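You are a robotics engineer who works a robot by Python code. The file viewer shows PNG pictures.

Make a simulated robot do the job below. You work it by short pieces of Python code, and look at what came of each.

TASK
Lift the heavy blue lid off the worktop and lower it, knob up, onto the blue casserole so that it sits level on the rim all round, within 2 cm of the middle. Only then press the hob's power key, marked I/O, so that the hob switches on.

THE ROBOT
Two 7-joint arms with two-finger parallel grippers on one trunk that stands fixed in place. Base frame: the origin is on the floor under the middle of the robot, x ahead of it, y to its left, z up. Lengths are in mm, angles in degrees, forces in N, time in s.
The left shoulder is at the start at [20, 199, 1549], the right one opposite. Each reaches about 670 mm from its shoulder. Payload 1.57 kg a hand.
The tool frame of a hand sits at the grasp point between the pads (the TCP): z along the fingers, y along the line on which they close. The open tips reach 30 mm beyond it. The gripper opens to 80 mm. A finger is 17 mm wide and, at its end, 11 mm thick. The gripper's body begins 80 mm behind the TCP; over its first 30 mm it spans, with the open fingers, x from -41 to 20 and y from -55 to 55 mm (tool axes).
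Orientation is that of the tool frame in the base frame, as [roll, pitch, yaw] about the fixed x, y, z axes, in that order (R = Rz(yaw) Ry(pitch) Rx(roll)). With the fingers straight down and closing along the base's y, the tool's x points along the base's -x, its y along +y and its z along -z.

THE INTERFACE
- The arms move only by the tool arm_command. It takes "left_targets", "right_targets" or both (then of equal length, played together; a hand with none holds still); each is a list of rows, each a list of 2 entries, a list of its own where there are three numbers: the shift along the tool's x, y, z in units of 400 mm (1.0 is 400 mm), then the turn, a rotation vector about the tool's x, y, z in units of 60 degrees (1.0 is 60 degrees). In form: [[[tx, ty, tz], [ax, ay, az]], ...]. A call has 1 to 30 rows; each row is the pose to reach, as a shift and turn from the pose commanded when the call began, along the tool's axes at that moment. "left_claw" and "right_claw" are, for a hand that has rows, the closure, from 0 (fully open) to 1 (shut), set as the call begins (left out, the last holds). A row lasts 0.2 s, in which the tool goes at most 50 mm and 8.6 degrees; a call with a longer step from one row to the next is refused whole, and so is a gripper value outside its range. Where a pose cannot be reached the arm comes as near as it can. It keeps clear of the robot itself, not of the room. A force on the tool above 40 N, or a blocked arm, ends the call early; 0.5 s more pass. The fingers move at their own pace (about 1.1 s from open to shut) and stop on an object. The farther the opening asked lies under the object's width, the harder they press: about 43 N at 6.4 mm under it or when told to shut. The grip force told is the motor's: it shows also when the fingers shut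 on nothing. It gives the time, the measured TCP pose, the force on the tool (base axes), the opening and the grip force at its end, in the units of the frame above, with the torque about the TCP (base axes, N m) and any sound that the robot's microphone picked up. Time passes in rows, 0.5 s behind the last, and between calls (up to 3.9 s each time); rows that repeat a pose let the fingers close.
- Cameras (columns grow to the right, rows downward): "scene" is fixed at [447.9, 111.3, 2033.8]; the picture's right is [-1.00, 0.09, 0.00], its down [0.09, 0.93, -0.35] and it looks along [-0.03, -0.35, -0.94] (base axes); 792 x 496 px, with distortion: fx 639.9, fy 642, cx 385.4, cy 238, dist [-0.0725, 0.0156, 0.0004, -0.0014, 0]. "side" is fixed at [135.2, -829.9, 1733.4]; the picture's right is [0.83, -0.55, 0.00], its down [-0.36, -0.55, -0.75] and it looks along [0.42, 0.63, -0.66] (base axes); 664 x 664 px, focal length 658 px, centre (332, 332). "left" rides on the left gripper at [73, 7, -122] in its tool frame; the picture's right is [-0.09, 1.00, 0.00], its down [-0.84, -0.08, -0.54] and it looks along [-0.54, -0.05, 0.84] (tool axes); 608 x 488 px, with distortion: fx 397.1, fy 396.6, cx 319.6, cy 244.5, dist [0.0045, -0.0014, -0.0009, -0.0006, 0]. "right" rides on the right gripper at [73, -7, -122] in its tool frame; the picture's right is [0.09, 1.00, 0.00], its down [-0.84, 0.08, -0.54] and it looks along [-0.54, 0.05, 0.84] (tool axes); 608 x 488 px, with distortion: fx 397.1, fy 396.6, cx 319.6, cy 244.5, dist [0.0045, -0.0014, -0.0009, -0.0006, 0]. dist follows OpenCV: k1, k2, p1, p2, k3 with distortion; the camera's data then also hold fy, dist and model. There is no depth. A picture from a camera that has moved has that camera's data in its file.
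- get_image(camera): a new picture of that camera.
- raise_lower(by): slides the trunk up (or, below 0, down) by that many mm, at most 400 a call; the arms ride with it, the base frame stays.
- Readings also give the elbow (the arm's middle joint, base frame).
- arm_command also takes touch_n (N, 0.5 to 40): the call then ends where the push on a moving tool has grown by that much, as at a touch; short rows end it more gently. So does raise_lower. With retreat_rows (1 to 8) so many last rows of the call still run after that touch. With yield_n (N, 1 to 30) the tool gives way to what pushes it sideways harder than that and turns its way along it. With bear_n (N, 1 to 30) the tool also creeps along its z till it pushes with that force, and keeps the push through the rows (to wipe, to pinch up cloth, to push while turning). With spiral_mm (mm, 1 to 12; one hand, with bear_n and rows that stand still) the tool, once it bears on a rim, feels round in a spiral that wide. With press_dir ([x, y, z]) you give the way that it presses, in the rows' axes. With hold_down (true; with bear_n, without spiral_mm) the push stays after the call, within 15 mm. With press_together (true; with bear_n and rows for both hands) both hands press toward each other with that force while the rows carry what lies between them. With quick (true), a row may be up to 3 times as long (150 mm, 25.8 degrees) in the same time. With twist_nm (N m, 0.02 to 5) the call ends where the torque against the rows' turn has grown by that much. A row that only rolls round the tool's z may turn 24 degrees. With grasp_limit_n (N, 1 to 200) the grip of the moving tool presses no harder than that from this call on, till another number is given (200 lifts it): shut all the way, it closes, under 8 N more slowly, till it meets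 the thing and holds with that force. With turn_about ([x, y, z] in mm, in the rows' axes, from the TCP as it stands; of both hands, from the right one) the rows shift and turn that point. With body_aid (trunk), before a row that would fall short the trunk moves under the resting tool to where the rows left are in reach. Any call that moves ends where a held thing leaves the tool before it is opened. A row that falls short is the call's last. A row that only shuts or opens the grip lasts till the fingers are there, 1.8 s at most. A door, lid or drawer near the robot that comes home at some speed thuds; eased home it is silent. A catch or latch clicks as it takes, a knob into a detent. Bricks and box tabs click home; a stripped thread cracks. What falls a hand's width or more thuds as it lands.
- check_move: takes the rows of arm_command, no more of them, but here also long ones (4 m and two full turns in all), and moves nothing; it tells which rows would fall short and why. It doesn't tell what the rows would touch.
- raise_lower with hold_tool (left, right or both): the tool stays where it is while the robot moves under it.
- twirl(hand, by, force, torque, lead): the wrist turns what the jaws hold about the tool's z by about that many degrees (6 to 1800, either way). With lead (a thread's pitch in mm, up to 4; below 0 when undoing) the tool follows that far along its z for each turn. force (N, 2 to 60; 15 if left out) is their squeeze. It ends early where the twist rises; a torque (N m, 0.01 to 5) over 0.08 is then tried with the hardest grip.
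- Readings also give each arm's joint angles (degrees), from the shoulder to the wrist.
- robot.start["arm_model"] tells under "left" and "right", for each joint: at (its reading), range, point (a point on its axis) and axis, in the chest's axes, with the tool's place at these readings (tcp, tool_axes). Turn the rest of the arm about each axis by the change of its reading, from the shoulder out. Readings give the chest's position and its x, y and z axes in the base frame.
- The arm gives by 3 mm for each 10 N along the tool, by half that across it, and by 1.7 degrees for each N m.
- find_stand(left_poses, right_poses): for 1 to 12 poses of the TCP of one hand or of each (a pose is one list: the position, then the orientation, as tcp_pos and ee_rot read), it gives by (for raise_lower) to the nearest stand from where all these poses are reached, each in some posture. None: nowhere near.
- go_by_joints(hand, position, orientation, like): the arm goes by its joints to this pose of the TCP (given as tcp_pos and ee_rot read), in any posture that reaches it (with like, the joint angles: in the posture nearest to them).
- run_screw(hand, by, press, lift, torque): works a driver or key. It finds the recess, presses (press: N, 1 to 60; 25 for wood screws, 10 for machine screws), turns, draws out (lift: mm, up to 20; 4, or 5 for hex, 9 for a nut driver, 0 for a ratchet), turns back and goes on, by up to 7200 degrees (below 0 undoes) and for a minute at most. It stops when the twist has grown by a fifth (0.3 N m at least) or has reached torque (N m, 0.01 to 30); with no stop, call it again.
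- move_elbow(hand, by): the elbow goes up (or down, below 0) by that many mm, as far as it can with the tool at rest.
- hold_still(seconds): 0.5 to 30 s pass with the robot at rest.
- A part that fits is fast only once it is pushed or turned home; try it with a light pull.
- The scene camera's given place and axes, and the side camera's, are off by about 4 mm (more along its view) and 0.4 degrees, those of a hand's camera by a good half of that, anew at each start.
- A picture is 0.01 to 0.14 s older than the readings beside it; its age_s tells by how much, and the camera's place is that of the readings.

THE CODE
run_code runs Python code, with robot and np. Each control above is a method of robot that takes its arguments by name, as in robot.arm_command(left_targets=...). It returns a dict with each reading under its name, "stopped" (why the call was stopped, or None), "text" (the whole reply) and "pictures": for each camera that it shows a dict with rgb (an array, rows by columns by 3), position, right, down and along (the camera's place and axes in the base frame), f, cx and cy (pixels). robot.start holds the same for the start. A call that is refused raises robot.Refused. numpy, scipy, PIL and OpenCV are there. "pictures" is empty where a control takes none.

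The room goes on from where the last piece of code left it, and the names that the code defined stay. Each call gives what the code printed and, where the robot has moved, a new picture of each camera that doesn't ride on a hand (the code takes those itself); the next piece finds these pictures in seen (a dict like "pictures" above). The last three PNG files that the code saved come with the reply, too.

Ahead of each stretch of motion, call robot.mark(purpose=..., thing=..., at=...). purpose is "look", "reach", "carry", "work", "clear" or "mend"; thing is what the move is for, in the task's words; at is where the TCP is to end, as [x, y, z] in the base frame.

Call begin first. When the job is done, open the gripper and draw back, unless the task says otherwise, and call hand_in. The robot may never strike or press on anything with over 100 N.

Request:
begin()

```text
The code runs in /workdir/runs/start0.
time_s: 0.0
left_tcp_pos: [396.6, 294.8, 1258.9]
left_ee_rot: [179.9, 0.0, 179.9]
left_force: [-0.4, 0.2, -0.1]
left_ft_torque: [0.0, 0.06, -0.02]
left_finger_gap: 79.8
left_grip_force: 0.1
left_joint angles: [60.0, 46.5, -59.0, 74.9, 68.4, -92.3, 22.4]
left_elbow: [184.5, 358.2, 1468.2]
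right_tcp_pos: [226.0, -266.0, 1199.1]
right_ee_rot: [179.9, 0.0, -179.9]
right_force: [0.7, 0.1, -0.6]
right_ft_torque: [-0.02, -0.03, 0.04]
right_finger_gap: 80.1
right_grip_force: 0.0
right_joint angles: [-3.9, 49.1, -13.1, 125.8, 47.1, -101.0, 34.9]
right_elbow: [31.7, -377.3, 1388.1]
trunk travel left (down, up): [-924.0, 316.0]
chest position: [-1.0, 0.1, 1548.0]
chest axes: [[1.0, 0.0, 0.0], [0.0, 1.0, 0.0], [0.0, 0.0, 1.0]]
at 0 s; pictures: scene, side
```

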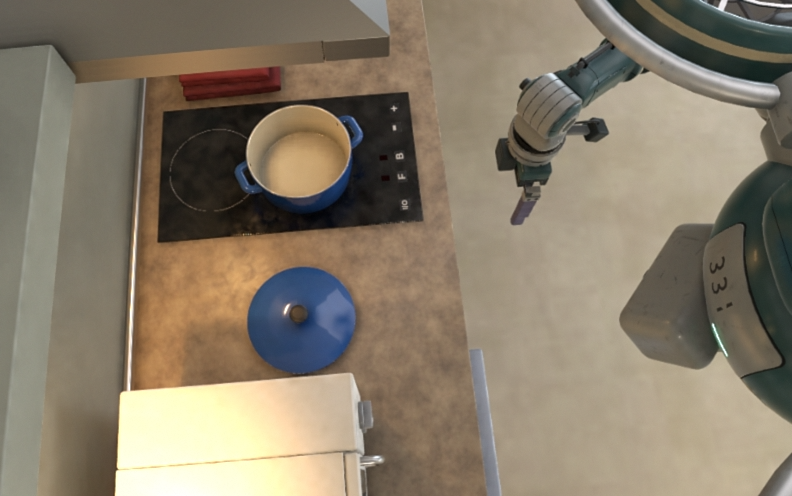

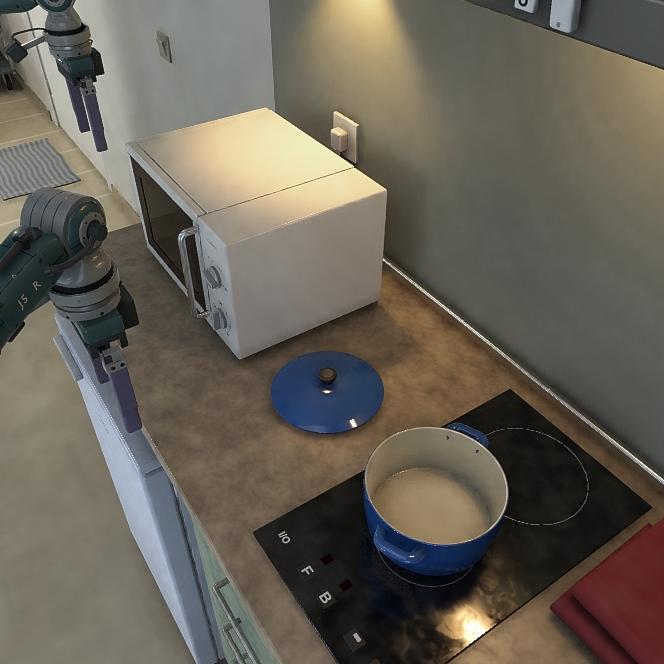

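```python
import cv2
from PIL import Image
print(robot.start.keys())
for k,v in robot.start.items():
    if k not in('pictures','text'): print(k,v)
P0={}
for c in ['scene','side','left','right']:
    r=robot.get_image(camera=c)
    p=r['pictures'][c]; P0[c]=p
    print(c,{k:v for k,v in p.items() if k!='rgb'})
def save(rgb,name,box=None,s=1):
    im=Image.fromarray(np.asarray(rgb).astype(np.uint8))
    if box: im=im.crop(box)
    if s!=1: im=im.resize((int(im.width*s),int(im.height*s)),Image.BICUBIC)
    im.save(name)
save(P0['scene']['rgb'],'a.png',(210,80,450,400),4)
save(P0['side']['rgb'],'b.png',(240,320,540,640),4)
save(np.hstack([P0['left']['rgb'],P0['right']['rgb']]),'c.png')
```

```text
dict_keys(['stopped', 'text', 'time_s', 'left_tcp_pos', 'left_ee_rot', 'left_force', 'left_ft_torque', 'left_finger_gap', 'left_grip_force', 'left_joint angles', 'left_elbow', 'right_tcp_pos', 'right_ee_rot', 'right_force', 'right_ft_torque', 'right_finger_gap', 'right_grip_force', 'right_joint angles', 'right_elbow', 'trunk travel left (down, up)', 'chest position', 'chest axes', 'pictures', 'arm_model'])
stopped None
time_s 0.0
left_tcp_pos [396.6, 294.8, 1258.9]
left_ee_rot [179.9, 0.0, 179.9]
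left_force [-0.4, 0.2, -0.1]
left_ft_torque [0.0, 0.06, -0.02]
left_finger_gap 79.8
left_grip_force 0.1
left_joint angles [60.0, 46.5, -59.0, 74.9, 68.4, -92.3, 22.4]
left_elbow [184.5, 358.2, 1468.2]
right_tcp_pos [226.0, -266.0, 1199.1]
right_ee_rot [179.9, 0.0, -179.9]
right_force [0.7, 0.1, -0.6]
right_ft_torque [-0.02, -0.03, 0.04]
right_finger_gap 80.1
right_grip_force 0.0
right_joint angles [-3.9, 49.1, -13.1, 125.8, 47.1, -101.0, 34.9]
right_elbow [31.7, -377.3, 1388.1]
trunk travel left (down, up) [-924.0, 316.0]
chest position [-1.0, 0.1, 1548.0]
chest axes [[1.0, 0.0, 0.0], [0.0, 1.0, 0.0], [0.0, 0.0, 1.0]]
arm_model {'left': {'at': [60.01, 46.5, -59.02, 74.91, 68.43, -92.34, 22.42], 'range': [[-66.0, 170.0], [-23.0, 147.0], [-147.0, 147.0], [2.0, 144.0], [-164.0, 164.0], [-115.0, 115.0], [-172.0, 172.0]], 'point': [[20.0, 137.8, 0.0], [20.0, 198.9, 0.0], [62.8, 251.0, -24.7], [183.5, 357.0, -78.8], [258.4, 352.4, -85.5], [397.1, 295.2, -79.4], [397.1, 295.2, -134.4]], 'axis': [[0.0, -1.0, 0.0], [0.4998, 0.0, 0.8661], [-0.5962, -0.7254, 0.3441], [-0.1051, -0.3543, -0.9292], [-0.9237, 0.381, -0.0408], [-0.3813, -0.9244, -0.0001], [-0.0001, 0.0, 1.0]], 'slides': [False, False, False, False, False, False, False], 'tcp': [397.1, 295.2, -289.4], 'tool_axes': [[-1.0, -0.0001, -0.0001], [-0.0001, 1.0, 0.0], [0.0001, 0.0, -1.0]]}, 'right': {'at': [-3.91, 49.1, -13.07, 125.83, 47.06, -100.99, 34.89], 'range': [[-66.0, 170.0], [-23.0, 147.0], [-147.0, 147.0], [2.0, 144.0], [-164.0, 164.0], [-115.0, 115.0], [-172.0, 172.0]], 'point': [[20.0, -137.8, 0.0], [20.0, -198.9, 0.0], [16.8, -253.2, -46.9], [34.5, -375.9, -162.5], [105.1, -349.9, -166.5], [225.9, -265.5, -138.0], [225.9, -265.5, -193.0]], 'axis': [[0.0, -1.0, 0.0], [-0.9977, 0.0, 0.0681], [-0.0446, -0.7559, -0.6532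], [0.2758, -0.6377, 0.7192], [0.8046, 0.5625, 0.1902], [0.5729, -0.8197, 0.0007], [0.0, -0.0008, -1.0]], 'slides': [False, False, False, False, False, False, False], 'tcp': [225.9, -265.6, -348.0], 'tool_axes': [[-1.0, -0.0011, 0.0], [-0.0011, 1.0, -0.0008], [0.0, -0.0008, -1.0]]}}
scene {'position': array([ 447.9,  111.3, 2033.8]), 'right': array([-0.9958,  0.0917,  0.    ]), 'down': array([ 0.0858,  0.9319, -0.3525]), 'along': array([-0.0323, -0.3511, -0.9358]), 'f': 639.9, 'cx': 385.4, 'cy': 238.0, 'fy': 642.0, 'dist': array([-0.0725,  0.0156,  0.0004, -0.0014,  0.    ]), 'model': 'radial', 'age_s': 0.022}
side {'position': array([ 135.2, -829.9, 1733.4]), 'right': array([ 0.8323, -0.5543,  0.    ]), 'down': array([-0.3642, -0.5468, -0.7539]), 'along': array([ 0.4179,  0.6275, -0.6569]), 'f': 658.4, 'cx': 332.0, 'cy': 332.0, 'age_s': 0.031}
left {'position': array([ 324.7,  301.7, 1380.9]), 'right': array([ 0.092 ,  0.9958, -0.0012]), 'down': array([ 0.8373, -0.0767,  0.5414]), 'along': array([ 0.539 , -0.0507, -0.8407]), 'f': 397.1, 'cx': 319.6, 'cy': 244.5, 'fy': 396.6, 'dist': array([ 0.0045, -0.0014, -0.0009, -0.0006,  0.    ]), 'model': 'radial', 'age_s': 0.051}
right {'position': array([ 153.4, -273.5, 1323.8]), 'right': array([-0.0934,  0.9956, -0.0019]), 'down': array([0.8359, 0.0794, 0.5431]), 'along': array([ 0.541 ,  0.0491, -0.8396]), 'f': 397.1, 'cx': 319.6, 'cy': 244.5, 'fy': 396.6, 'dist': array([ 0.0045, -0.0014, -0.0009, -0.0006,  0.    ]), 'model': 'radial', 'age_s': 0.046}
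at 0 s; pictures: a.png, b.png, c.png
```

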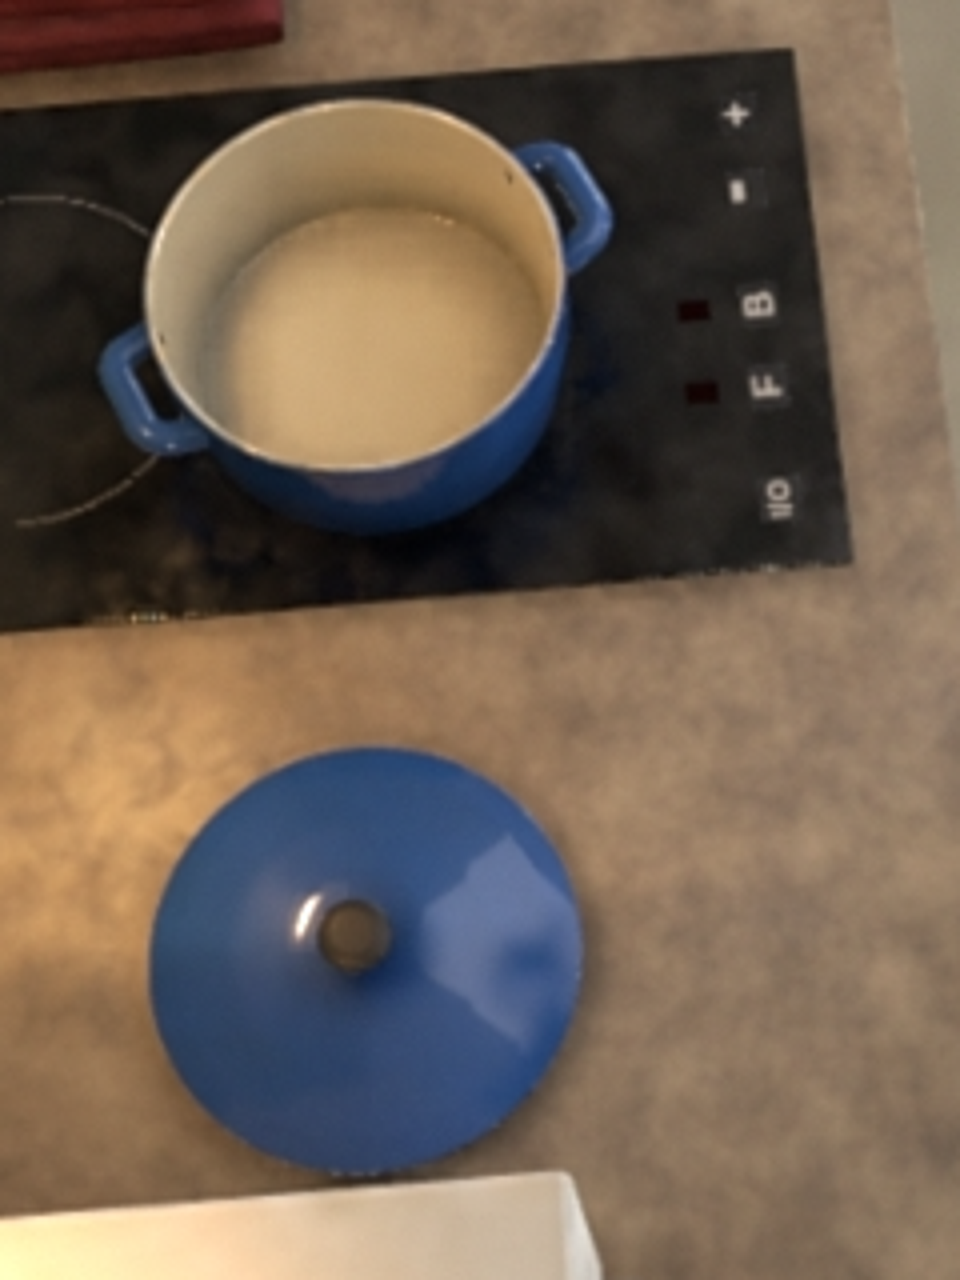

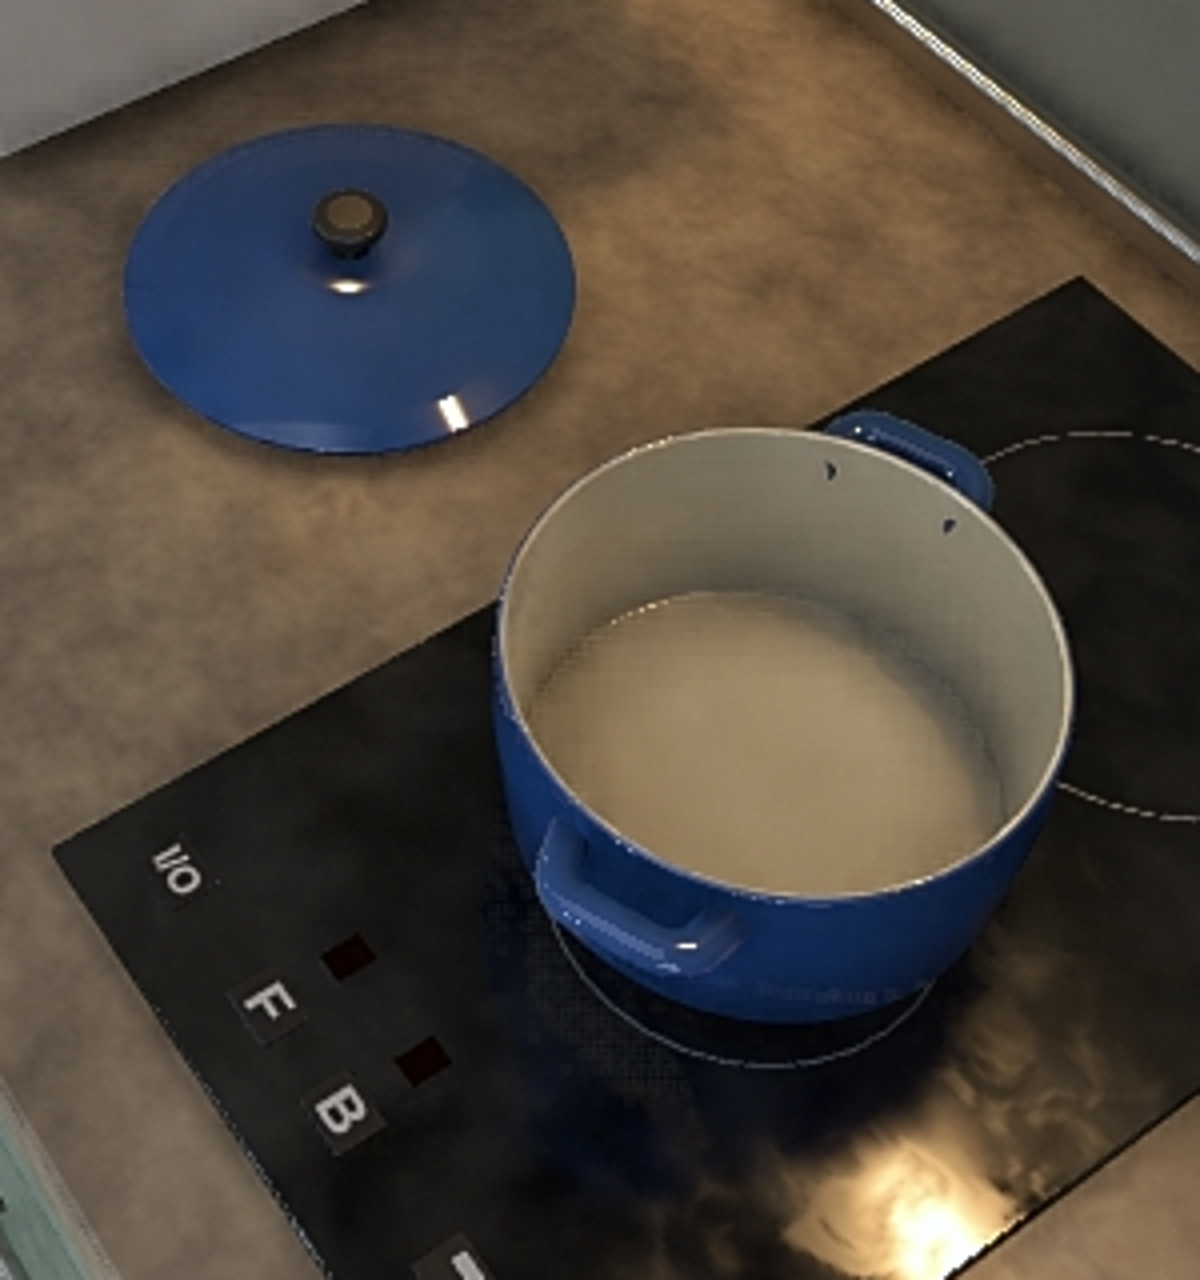

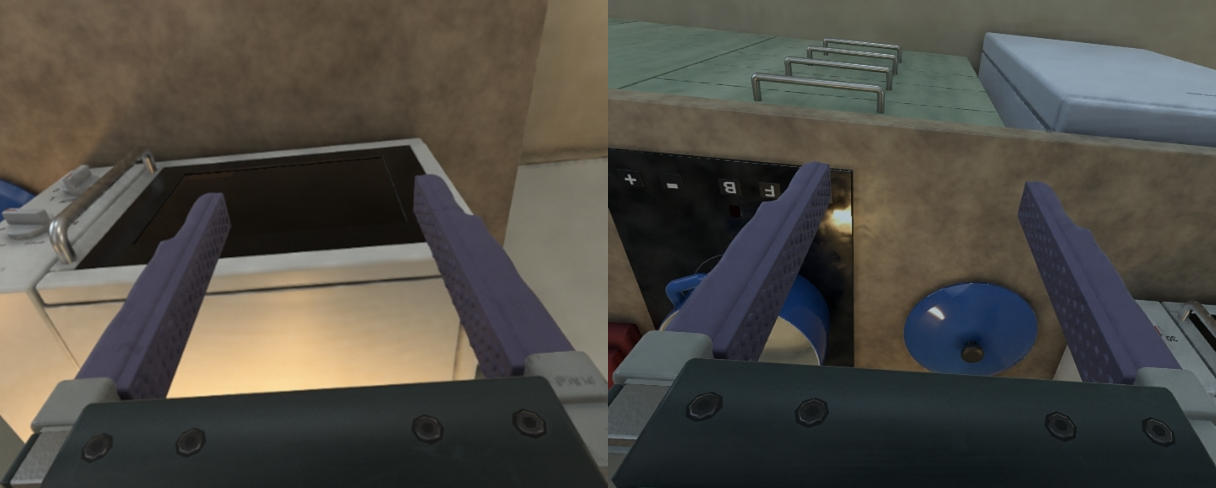

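```python
from scipy.optimize import least_squares
from scipy.spatial.transform import Rotation as Rot
def K(p): return np.array([[p['f'],0,p['cx']],[0,p.get('fy',p['f']),p['cy']],[0,0,1]],float)
def D(p): return np.array(p.get('dist',np.zeros(5)),float)
def RR(p):
    M=np.array([p['right'],p['down'],p['along']],float)
    u,s,vt=np.linalg.svd(M); return u@vt
def ray(p,uv):
    n=cv2.undistortPoints(np.array([[uv]],float),K(p),D(p))[0,0]
    d=RR(p).T@np.array([n[0],n[1],1]); return np.array(p['position'],float),d/np.linalg.norm(d)
def proj(p,X):
    X=np.atleast_2d(np.array(X,float)); Xc=(X-p['position'])@RR(p).T
    return cv2.projectPoints(Xc,np.zeros(3),np.zeros(3),K(p),D(p))[0][:,0]
def tri(*obs):
    A=np.zeros((3,3));b=np.zeros(3)
    for p,uv in obs:
        o,d=ray(p,uv);M=np.eye(3)-np.outer(d,d);A+=M;b+=M@o
    X=np.linalg.solve(A,b)
    return X.round(1),[ (proj(p,X)[0]-uv).round(1) for p,uv in obs]
def onz(p,uv,z):
    o,d=ray(p,uv);return (o+d*(z-o[2])/d[2]).round(1)
sc,sd,rc=P0['scene'],P0['side'],P0['right']
A=lambda x,y:(210+x/4-.5,80+y/4-.5)
B=lambda x,y:(240+x/4-.5,320+y/4-.5)
print('knob top',tri((sc,A(354,933)),(sd,B(350,211))))
print('knob top',tri((sc,A(354,933)),(sd,B(350,211)),(rc,(973-608,354))))
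print('IO',tri((sc,A(779,498)),(sd,B(177,870))))
print('F',tri((sc,A(767,386)),(sd,B(270,1002))))
print('B',tri((sc,A(759,304)),(sd,B(342,1110))))
print('B',tri((sc,A(759,304)),(sd,B(342,1110)),(rc,(730-608,187))))
print('hob corner',tri((sc,A(852,563)),(sd,B(52,851))),tri((sc,A(852,563)),(sd,B(52,851)),(rc,(852-608,169))))
print('hob corner back',tri((sc,(158,242)),(sd,B(1081,276))))
print('mw top corner',tri((sc,(352,373)),(sd,(227,246))))
print('mw top corner back',tri((sc,(120,392)),(sd,(387,189))))
def fitcirc(obs,x0):
    def res(x):
        r=[]
        for p,pts in obs:
            for uv in pts:
                o,d=ray(p,uv);X=o+d*(x[2]-o[2])/d[2]
                r.append(np.hypot(*(X[:2]-x[:2]))-x[3])
        return r
    s=least_squares(res,x0);return s.x.round(1),np.round(s.fun,1)
print('pot',fitcirc([(sc,[A(*q) for q in [(360,99),(145,290),(567,280),(340,470),(200,170),(510,150),(500,410),(210,425)]]),(sd,[B(*q) for q in [(750,428),(498,630),(1076,690),(820,901),(580,480),(990,515),(600,826),(1000,850)]])],[560,-400,1000,100]))
print('lid',fitcirc([(sc,[A(*q) for q in [(375,746),(149,975),(583,945),(360,1175),(210,820),(520,803),(520,1107),(210,1115)]]),(sd,[B(*q) for q in [(350,123),(124,288),(577,288),(350,455),(190,171),(510,172),(190,405),(510,406)]])],[560,-130,900,100]))
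```

```text
knob top (array([ 570. , -168.5,  955.3]), [array([2.1, 0.7]), array([ 2.2, -0.7])])
knob top (array([ 569.7, -169.9,  951.1]), [array([2.6, 0.5]), array([2.5, 1.7]), array([2.1, 2.7])])
IO (array([ 363.1, -373.2,  913.3]), [array([2.1, 0.5]), array([ 2.9, -0.8])])
F (array([ 363.4, -432.9,  912.9]), [array([1.8, 0.5]), array([ 2.6, -0.7])])
B (array([ 362.9, -477.8,  912.8]), [array([1.7, 0.5]), array([ 2.6, -0.8])])
B (array([ 362.7, -477.9,  912.8]), [array([1.8, 0.4]), array([ 2.6, -0.6]), array([0.3, 0.2])])
hob corner (array([ 331.6, -339.1,  907.7]), [array([2.1, 0.5]), array([ 2.8, -0.7])]) (array([ 331. , -340.3,  907.7]), [array([ 2.4, -0.1]), array([2.9, 0.1]), array([1.6, 1.1])])
hob corner back (array([ 834.1, -339.6,  911.7]), [array([1.2, 0.6]), array([ 1.3, -0.5])])
mw top corner (array([ 478.1,  -25.2, 1162.2]), [array([1.9, 0.5]), array([ 1.7, -0.4])])
mw top corner back (array([ 790.3,  -25.3, 1166.8]), [array([2.4, 1. ]), array([ 1.8, -0.8])])
pot (array([ 551.6, -461.9, 1000.2,   96. ]), array([ 0.4,  3.2, -2.4, -1.3,  1.7, -1.2, -3.8,  1.1, -0.9,  3.5, -2.8,
        0.2,  1.9, -2.3,  2.7, -0.1]))
lid (array([ 569.7, -168.7,  914.6,   97.6]), array([ 1.5,  3.3, -4.4, -1.2,  3. , -1.9, -3.4,  1.2,  0. ,  3.3, -3.8,
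        1.8,  2.9, -3.7,  2.7, -1.4]))
at 0 s; pictures: none, as the robot has not moved
```

```python
def avg(c,n=6):
    ps=[robot.get_image(camera=c)['pictures'][c] for i in range(n)]
    p=dict(ps[-1]);p['rgb']=np.mean([q['rgb'].astype(float) for q in ps],0);return p
def gam(x,g=0.6): return 255*(np.asarray(x,float)/255)**g
sd=avg('side');rc=avg('right');sc=avg('scene')
save(gam(sd['rgb']),'a.png',(298,355,358,405),16)
save(gam(rc['rgb']),'b.png',(285,270,445,385),7)
def ori(t,a):
    t,a=np.radians([t,a]);z=np.array([np.sin(t)*np.cos(a),np.sin(t)*np.sin(a),-np.cos(t)]);y=np.array([-np.sin(a),np.cos(a),0]);return np.column_stack([np.cross(y,z),y,z])
def eul(R): return Rot.from_matrix(R).as_euler('xyz',degrees=True)
def pose(p,R): return [float(v) for v in list(p)+list(eul(R))]
for t in [30,35,40,45,50,55]:
    Rg=ori(t,3);Rp=ori(t,-25)
    ps=[pose(np.array([570,-169,945])-12*Rg[:,2],Rg),pose(np.array([552,-462,1035])-12*Rp[:,2],Rp),pose(np.array([552,-462,1085])-12*Rp[:,2],Rp),pose([363,-373,938],ori(0,0))]
    r=robot.find_stand(right_poses=ps);print(t,r['text'][:300])
print('mw',onz(sd,(126,143),1163),onz(sd,(200,217),1163),onz(P0['left'],(300,270),1163),onz(P0['left'],(60,280),1163))
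print('hood',[onz(sc,(389,56),z) for z in (1500,1550,1600)],[onz(sc,(76,82),z) for z in (1500,1550,1600)])
```

```text
30 by: None
35 by: None
40 by: None
45 by: None
50 by: -400.0
55 by: -400.0
mw [ 474.5  410.4 1163. ] [ 476.9   75.9 1163. ] [ 483.8  273.4 1163. ] [ 477.3  107.1 1163. ]
hood [array([ 407.9, -282.6, 1500. ]), array([ 411.7, -245.7, 1550. ]), array([ 415.4, -208.8, 1600. ])] [array([ 722.9, -283.4, 1500. ]), array([ 697.1, -246.4, 1550. ]), array([ 671.3, -209.4, 1600. ])]
at 0 s; pictures: scene, side, a.png, b.png
```

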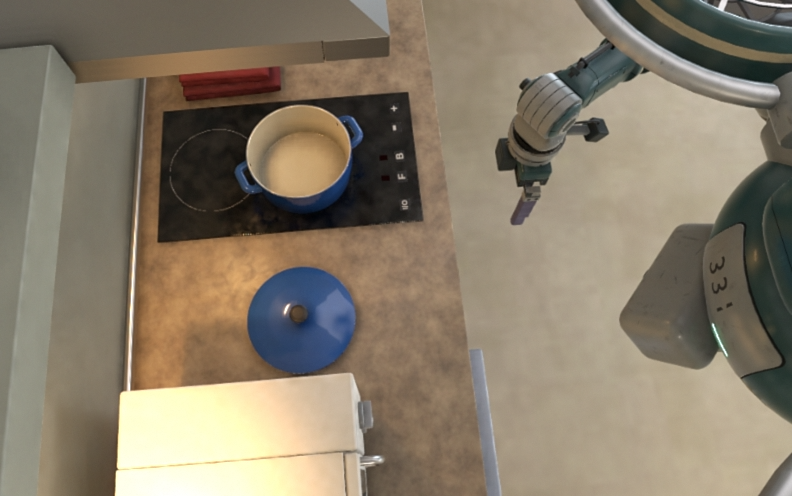

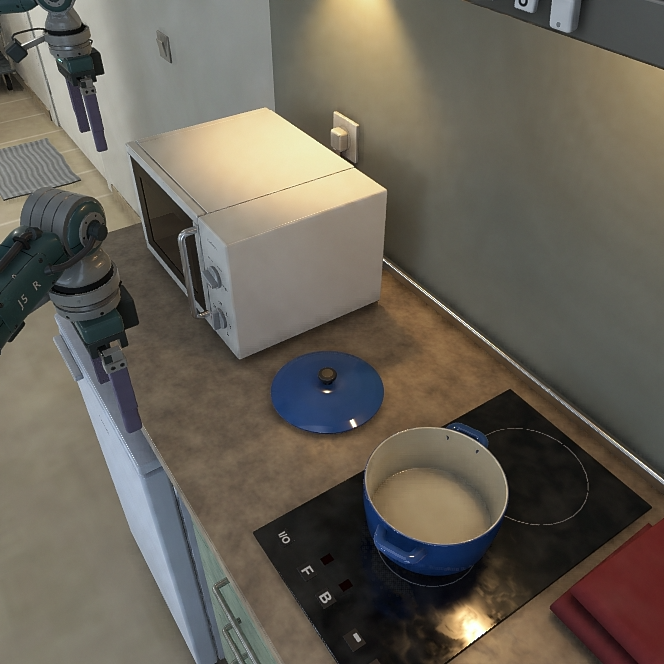

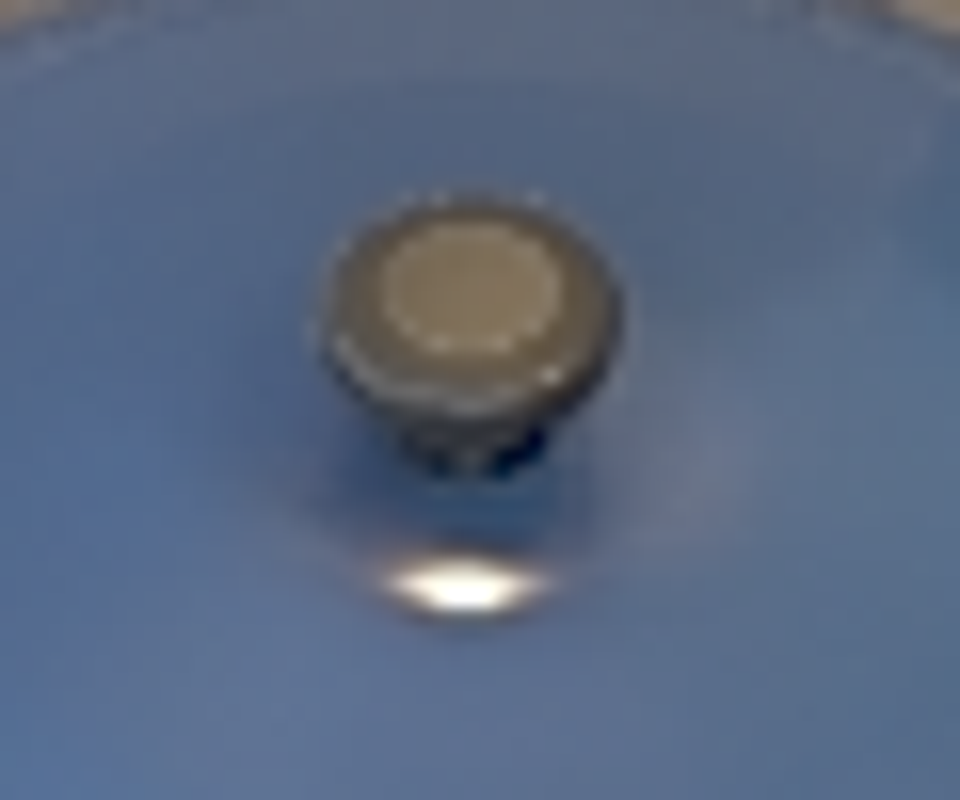

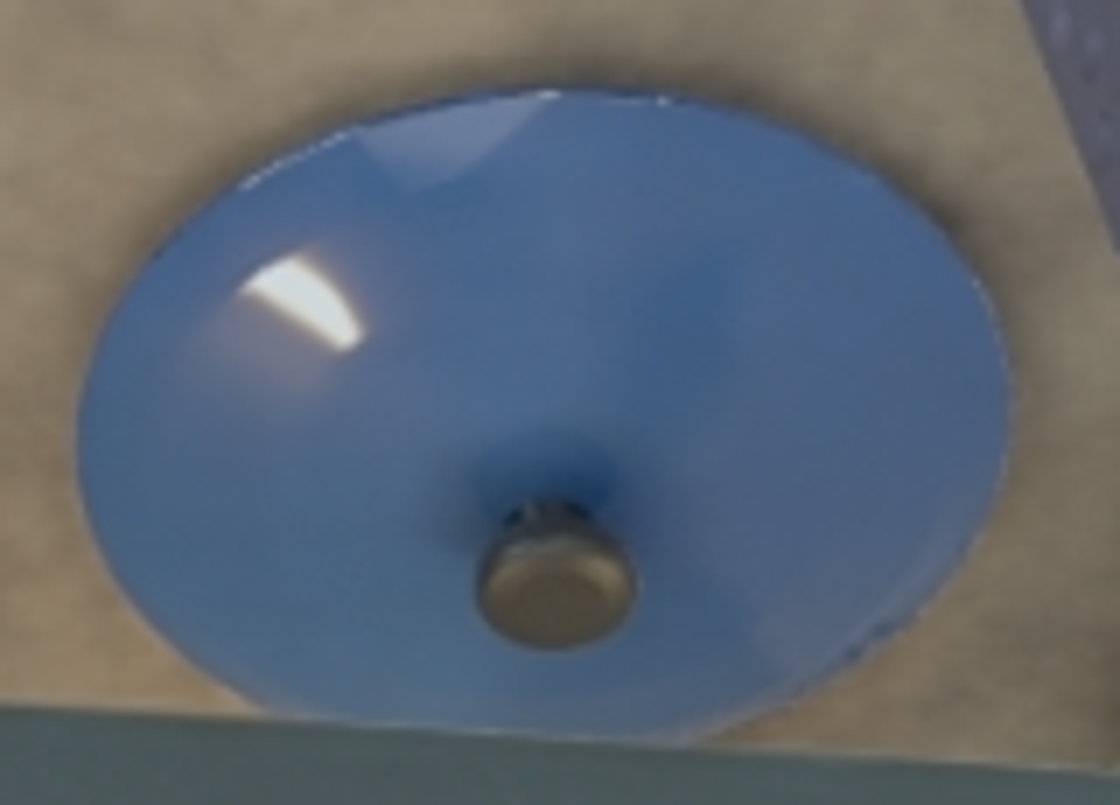

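```python
AM=robot.start['arm_model']
def fk(side,q,chest=(-1,0,1548)):
    m=AM[side];R=np.eye(3);t=np.zeros(3);pts=[]
    for i in range(7):
        p=np.array(m['point'][i]);a=np.array(m['axis'][i]);a=a/np.linalg.norm(a)
        pts.append(R@p+t+chest)
        Ri=Rot.from_rotvec(a*np.radians(q[i]-m['at'][i])).as_matrix()
        t=t+R@(p-Ri@p);R=R@Ri
    return R@np.array(m['tcp'])+t+chest,R@np.array(m['tool_axes']).T,np.array(pts)
for e in [2,10,20,30,40,50,60,75]:
    q=list(AM['right']['at']);q[3]=e;p,R,pts=fk('right',q);print(e,np.linalg.norm(pts[5]-pts[1]).round(1))
for t in [45,50,55,60,65,70]:
    Rg=ori(t,3);Rp=ori(t,-25)
    ps=[pose(np.array([570,-169,945])-12*Rg[:,2],Rg),pose(np.array([552,-462,1035])-12*Rp[:,2],Rp),pose(np.array([552,-462,1085])-12*Rp[:,2],Rp)]
    print(t,[robot.find_stand(right_poses=[p])['text'] for p in ps])
for t in [0,15,30]:
    print('key',t,robot.find_stand(right_poses=[pose([363,-373,938],ori(t,-20))])['text'])
C=lambda x,y:(285+x/7-.5,270+y/7-.5)
E=lambda x,y:(298+x/16-.5,355+y/16-.5)
print(tri((sd,E(472,287)),(rc,C(555,600))),tri((sc,A(354,933)),(rc,C(555,600))))
print(fitcirc([(rc,[C(*q) for q in [(560,88),(76,445),(1016,400),(240,187),(880,172),(170,650),(900,632)]]),(sd,[B(*q) for q in [(350,123),(124,288),(577,288),(350,455),(190,171),(510,172),(190,405),(510,406)]])],[560,-130,900,100]))
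```

```text
2 460.9
10 462.9
20 462.2
30 458.0
40 450.3
50 439.2
60 424.7
75 397.0
45 ['by: -400.0', 'by: -400.0', 'by: -300.0']
50 ['by: -400.0', 'by: -400.0', 'by: -300.0']
55 ['by: -500.0', 'by: -400.0', 'by: -300.0']
60 ['by: -400.0', 'by: -400.0', 'by: -300.0']
65 ['by: -400.0', 'by: -400.0', 'by: -400.0']
70 ['by: -400.0', 'by: -400.0', 'by: -400.0']
key 0 by: -400.0
key 15 by: -300.0
key 30 by: -200.0
(array([ 560.6, -175.4,  960.3]), [array([-0.3,  1.6]), array([1. , 1.9])]) (array([ 575. , -173. ,  944.1]), [array([0., 0.]), array([-0.,  0.])])
(array([ 561.3, -174.4,  921.6,   96.2]), array([ 1.6, -0.5, -2.3,  0.6,  0.6, -1.3, -4.5,  3.1, -0.2,  0.6, -0.2,
        2.3,  1.6, -1.2, -0.1]))
at 0 s; pictures: scene, side
```

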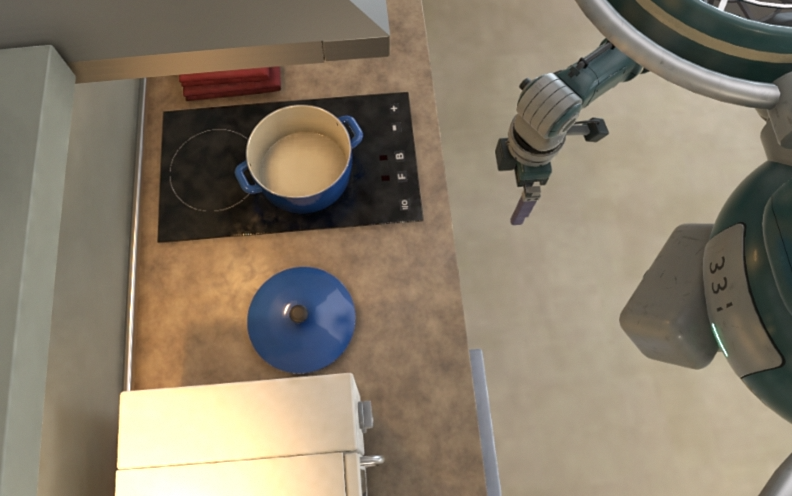

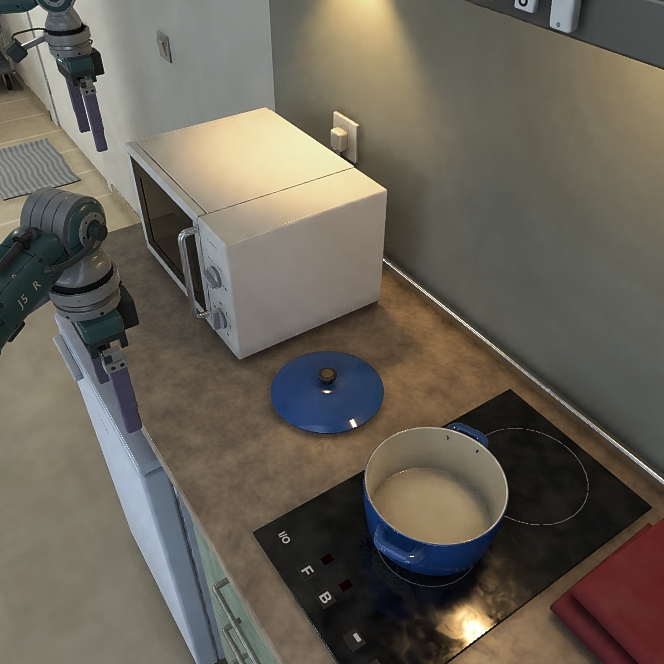

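```python
last=robot.start
def cur(r=None):
    r=r or last
    return np.array(r['right_tcp_pos'],float),Rot.from_euler('xyz',r['right_ee_rot'],degrees=True).as_matrix()
def rows(poses,base=None):
    p0,R0=base or cur()
    return [[list(map(float,R0.T@(np.array(p)-p0)/400)),list(map(float,Rot.from_matrix(R0.T@R).as_rotvec(degrees=True)/60))] for p,R in poses]
def slerp(R0,R1,s): return R0@Rot.from_rotvec(Rot.from_matrix(R0.T@R1).as_rotvec()*s).as_matrix()
def seg(a,b,n,ease=True):
    out=[]
    for i in range(1,n+1):
        s=i/n
        if ease: s=s*s*(3-2*s)
        out.append((np.array(a[0])*(1-s)+np.array(b[0])*s,slerp(a[1],b[1],s)))
    return out
def show(r):
    print('stopped',r['stopped'])
    for k in r:
        if k.startswith('right_') or k in('time_s','left_tcp_pos','left_force','chest position') or 'sound' in k: print(' ',k,r[k])
up=np.array([0,0,270.])
Rg=ori(52,3);Rp=ori(52,-25)
kn=np.array([568,-172,947.])
pre=kn-85*Rg[:,2]
pl=np.array([551,-464,1038.])-12*Rp[:,2]
way=[(pre+up,Rg),(kn-12*Rg[:,2]+up,Rg),(kn-12*Rg[:,2]+up+[0,0,140],Rg),(pl+up+[0,0,45],Rp),(pl+up-[0,0,10],Rp),(pl+up-70*Rp[:,2],Rp),(np.array([363,-373,1000])+up,ori(10,-25)),(np.array([360,-372,930])+up,ori(10,-25))]
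print(pre,robot.check_move(right_targets=rows(way))['text'])
way[-2:]=[(np.array([363,-373,1000])+up,ori(0,-25)),(np.array([363,-373,930])+up,ori(0,-25))]
print(robot.check_move(right_targets=rows(way))['text'])
print('edge',onz(sc,(452,240),905),onz(sc,(480,450),905))
# fingertips as check points
for nm,side in(('R','right'),('L','left')):
    p=np.array(robot.start[side+'_tcp_pos']);
    for s in(-1,1):
        X=p+[0,s*45,-30];print(nm,s,proj(sd,X).round(1),proj(sc,X).round(1))
def fingers(p,r,side='right',s=8,box=None,name='a.png',g=0.7):
    P=np.array(r[side+'_tcp_pos']);R=Rot.from_euler('xyz',r[side+'_ee_rot'],degrees=True).as_matrix();h=r[side+'_finger_gap']/2
    if box is None:
        c=proj(p,P)[0].astype(int);box=(c[0]-50,c[1]-50,c[0]+50,c[1]+50)
    im=np.array(Image.fromarray(gam(p['rgb'],g).astype(np.uint8)).crop(box).resize(((box[2]-box[0])*s,(box[3]-box[1])*s),Image.BICUBIC))
    for sg in(-1,1):
        X=np.array([[-8.5,sg*h,30],[8.5,sg*h,30],[8.5,sg*(h+11),30],[-8.5,sg*(h+11),30]])@R.T+P
        uv=((proj(p,X)+.5-box[:2])*s).round().astype(np.int32);cv2.polylines(im,[uv],True,(0,255,0),1)
    return im
save(np.hstack([fingers(sd,robot.start,s=6),fingers(sd,robot.start,'left',s=6),fingers(sc,robot.start,s=6)]),'a.png')
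save(fingers(rc,robot.start,s=3,box=(150,120,500,280)),'b.png')
```

```text
[ 501.11088096 -175.50551019  999.3312254 ] every row is in reach
every row is in reach
edge [ 284.3 -296.6  905. ] [284.4  82.7 905. ]
R -1 [[141.9 429.4]] [[505.8 166.6]]
R 1 [[113.9 381.5]] [[515.5 221.7]]
L -1 [[107.7 152.3]] [[441.6 600.9]]
L 1 [[ 90.5 133.4]] [[450.9 690.4]]
at 0 s; pictures: scene, side, a.png, b.png
```

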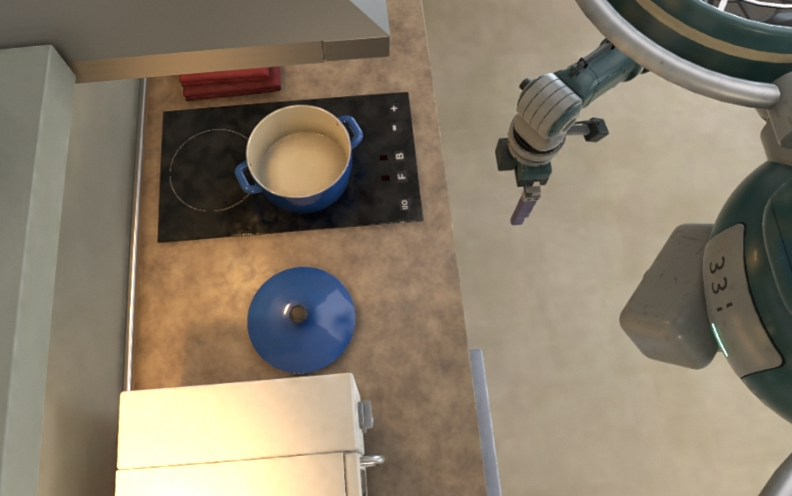

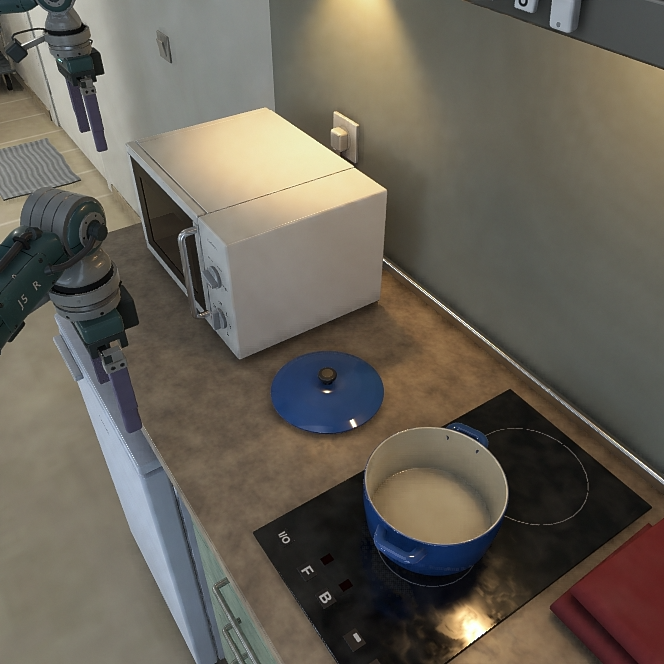

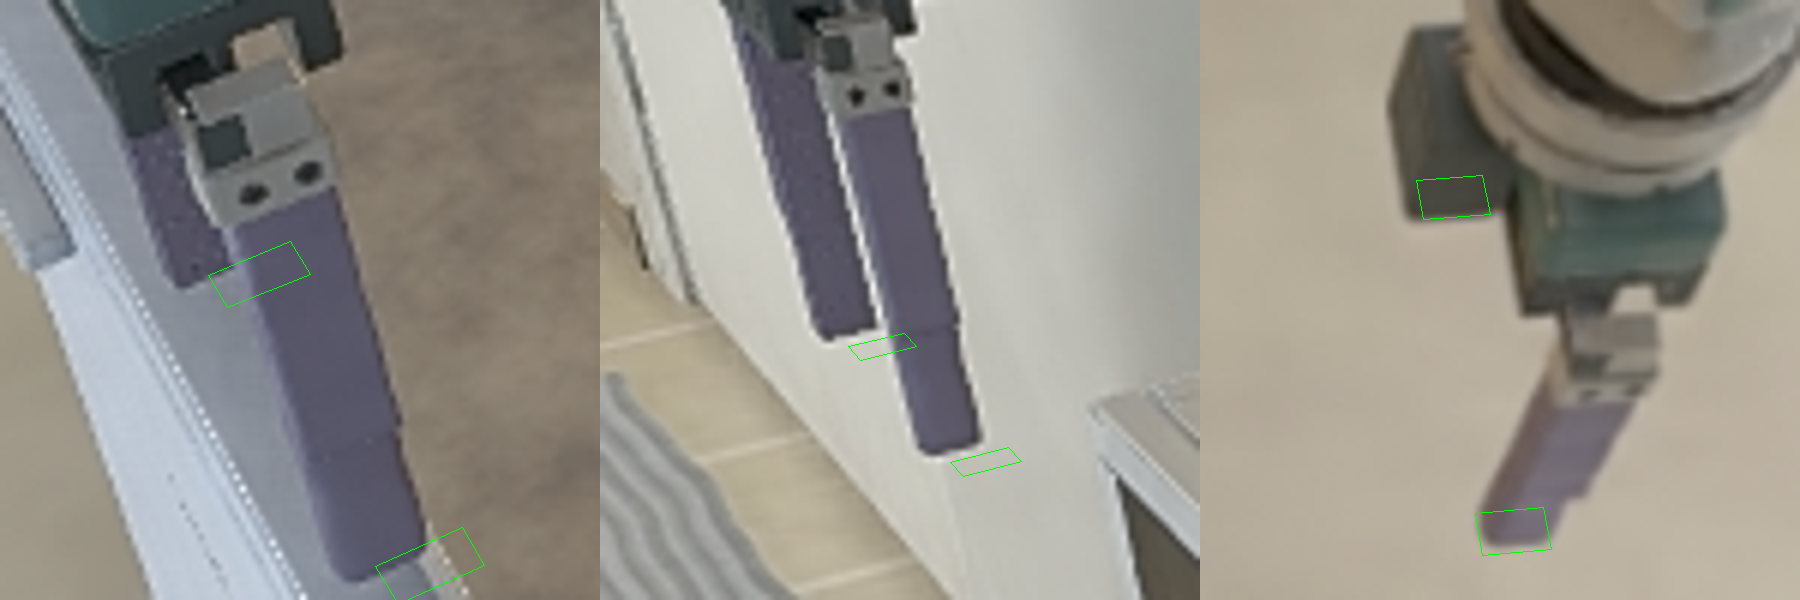

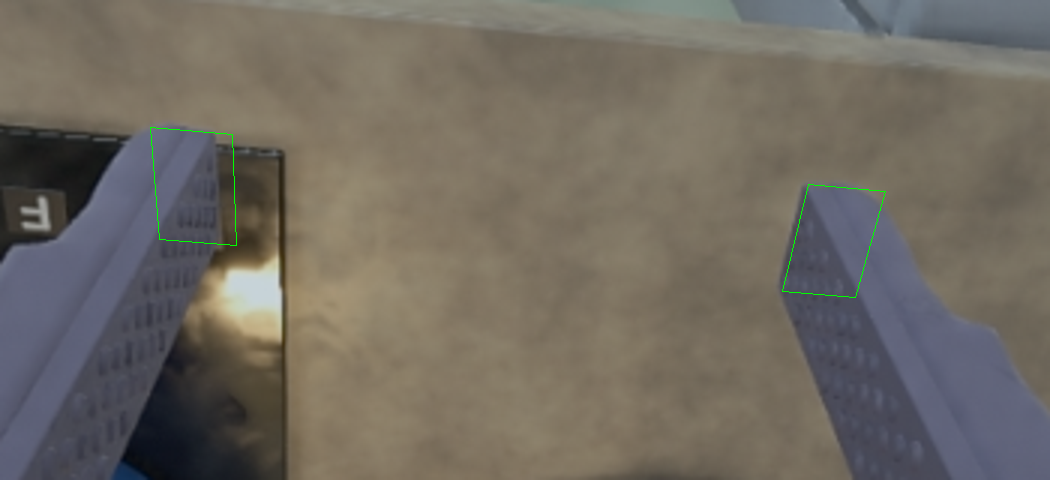

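```python
kn=np.array([574,-172,942.])
pre=kn-75*Rg[:,2]
robot.mark(purpose='reach',thing='blue lid',at=[float(v) for v in pre+up])
last=robot.arm_command(right_targets=rows(seg(cur(),(pre+up,Rg),11)),right_claw=0.25);show(last)
r1=last
P1={c:robot.get_image(camera=c)['pictures'][c] for c in('scene','side')}
if last['stopped'] is None and np.linalg.norm(cur()[0]-pre-up)<6:
    robot.mark(purpose='reach',thing='blue lid',at=[float(v) for v in pre])
    last=robot.raise_lower(by=-270);show(last)
r2=last
P2={c:avg(c,3) for c in('scene','side','right')}
save(gam(P2['right']['rgb'],.7),'a.png',s=2)
save(np.hstack([fingers(P2['side'],last,s=7),fingers(P2['scene'],last,s=7)]),'b.png')
```

```text
stopped None
  time_s 2.7
  left_tcp_pos [396.6, 294.8, 1258.9]
  left_force [0.3, 0.2, -0.4]
  right_tcp_pos [514.3, -175.2, 1260.0]
  right_ee_rot [-179.5, 51.9, -176.8]
  right_force [0.1, 0.4, -0.6]
  right_ft_torque [0.03, 0.02, -0.01]
  right_finger_gap 60.2
  right_grip_force 0.0
  right_joint angles [28.4, 21.3, -29.8, 88.9, 8.4, -57.1, 29.2]
  right_elbow [148.8, -271.9, 1359.8]
  chest position [-1.0, 0.1, 1548.0]
stopped None
  time_s 6.6
  left_tcp_pos [397.6, 294.6, 989.5]
  left_force [0.2, -0.2, 0.3]
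  right_tcp_pos [513.0, -175.7, 991.5]
  right_ee_rot [-179.5, 51.9, -176.8]
  right_force [-0.5, -0.1, -0.5]
  right_ft_torque [0.0, -0.02, -0.01]
  right_finger_gap 60.2
  right_grip_force 0.1
  right_joint angles [28.6, 21.8, -30.3, 89.3, 8.6, -57.3, 29.8]
  right_elbow [147.2, -277.9, 1088.3]
  chest position [0.1, -0.4, 1278.3]
at 7 s; pictures: scene, side, a.png, b.png
```

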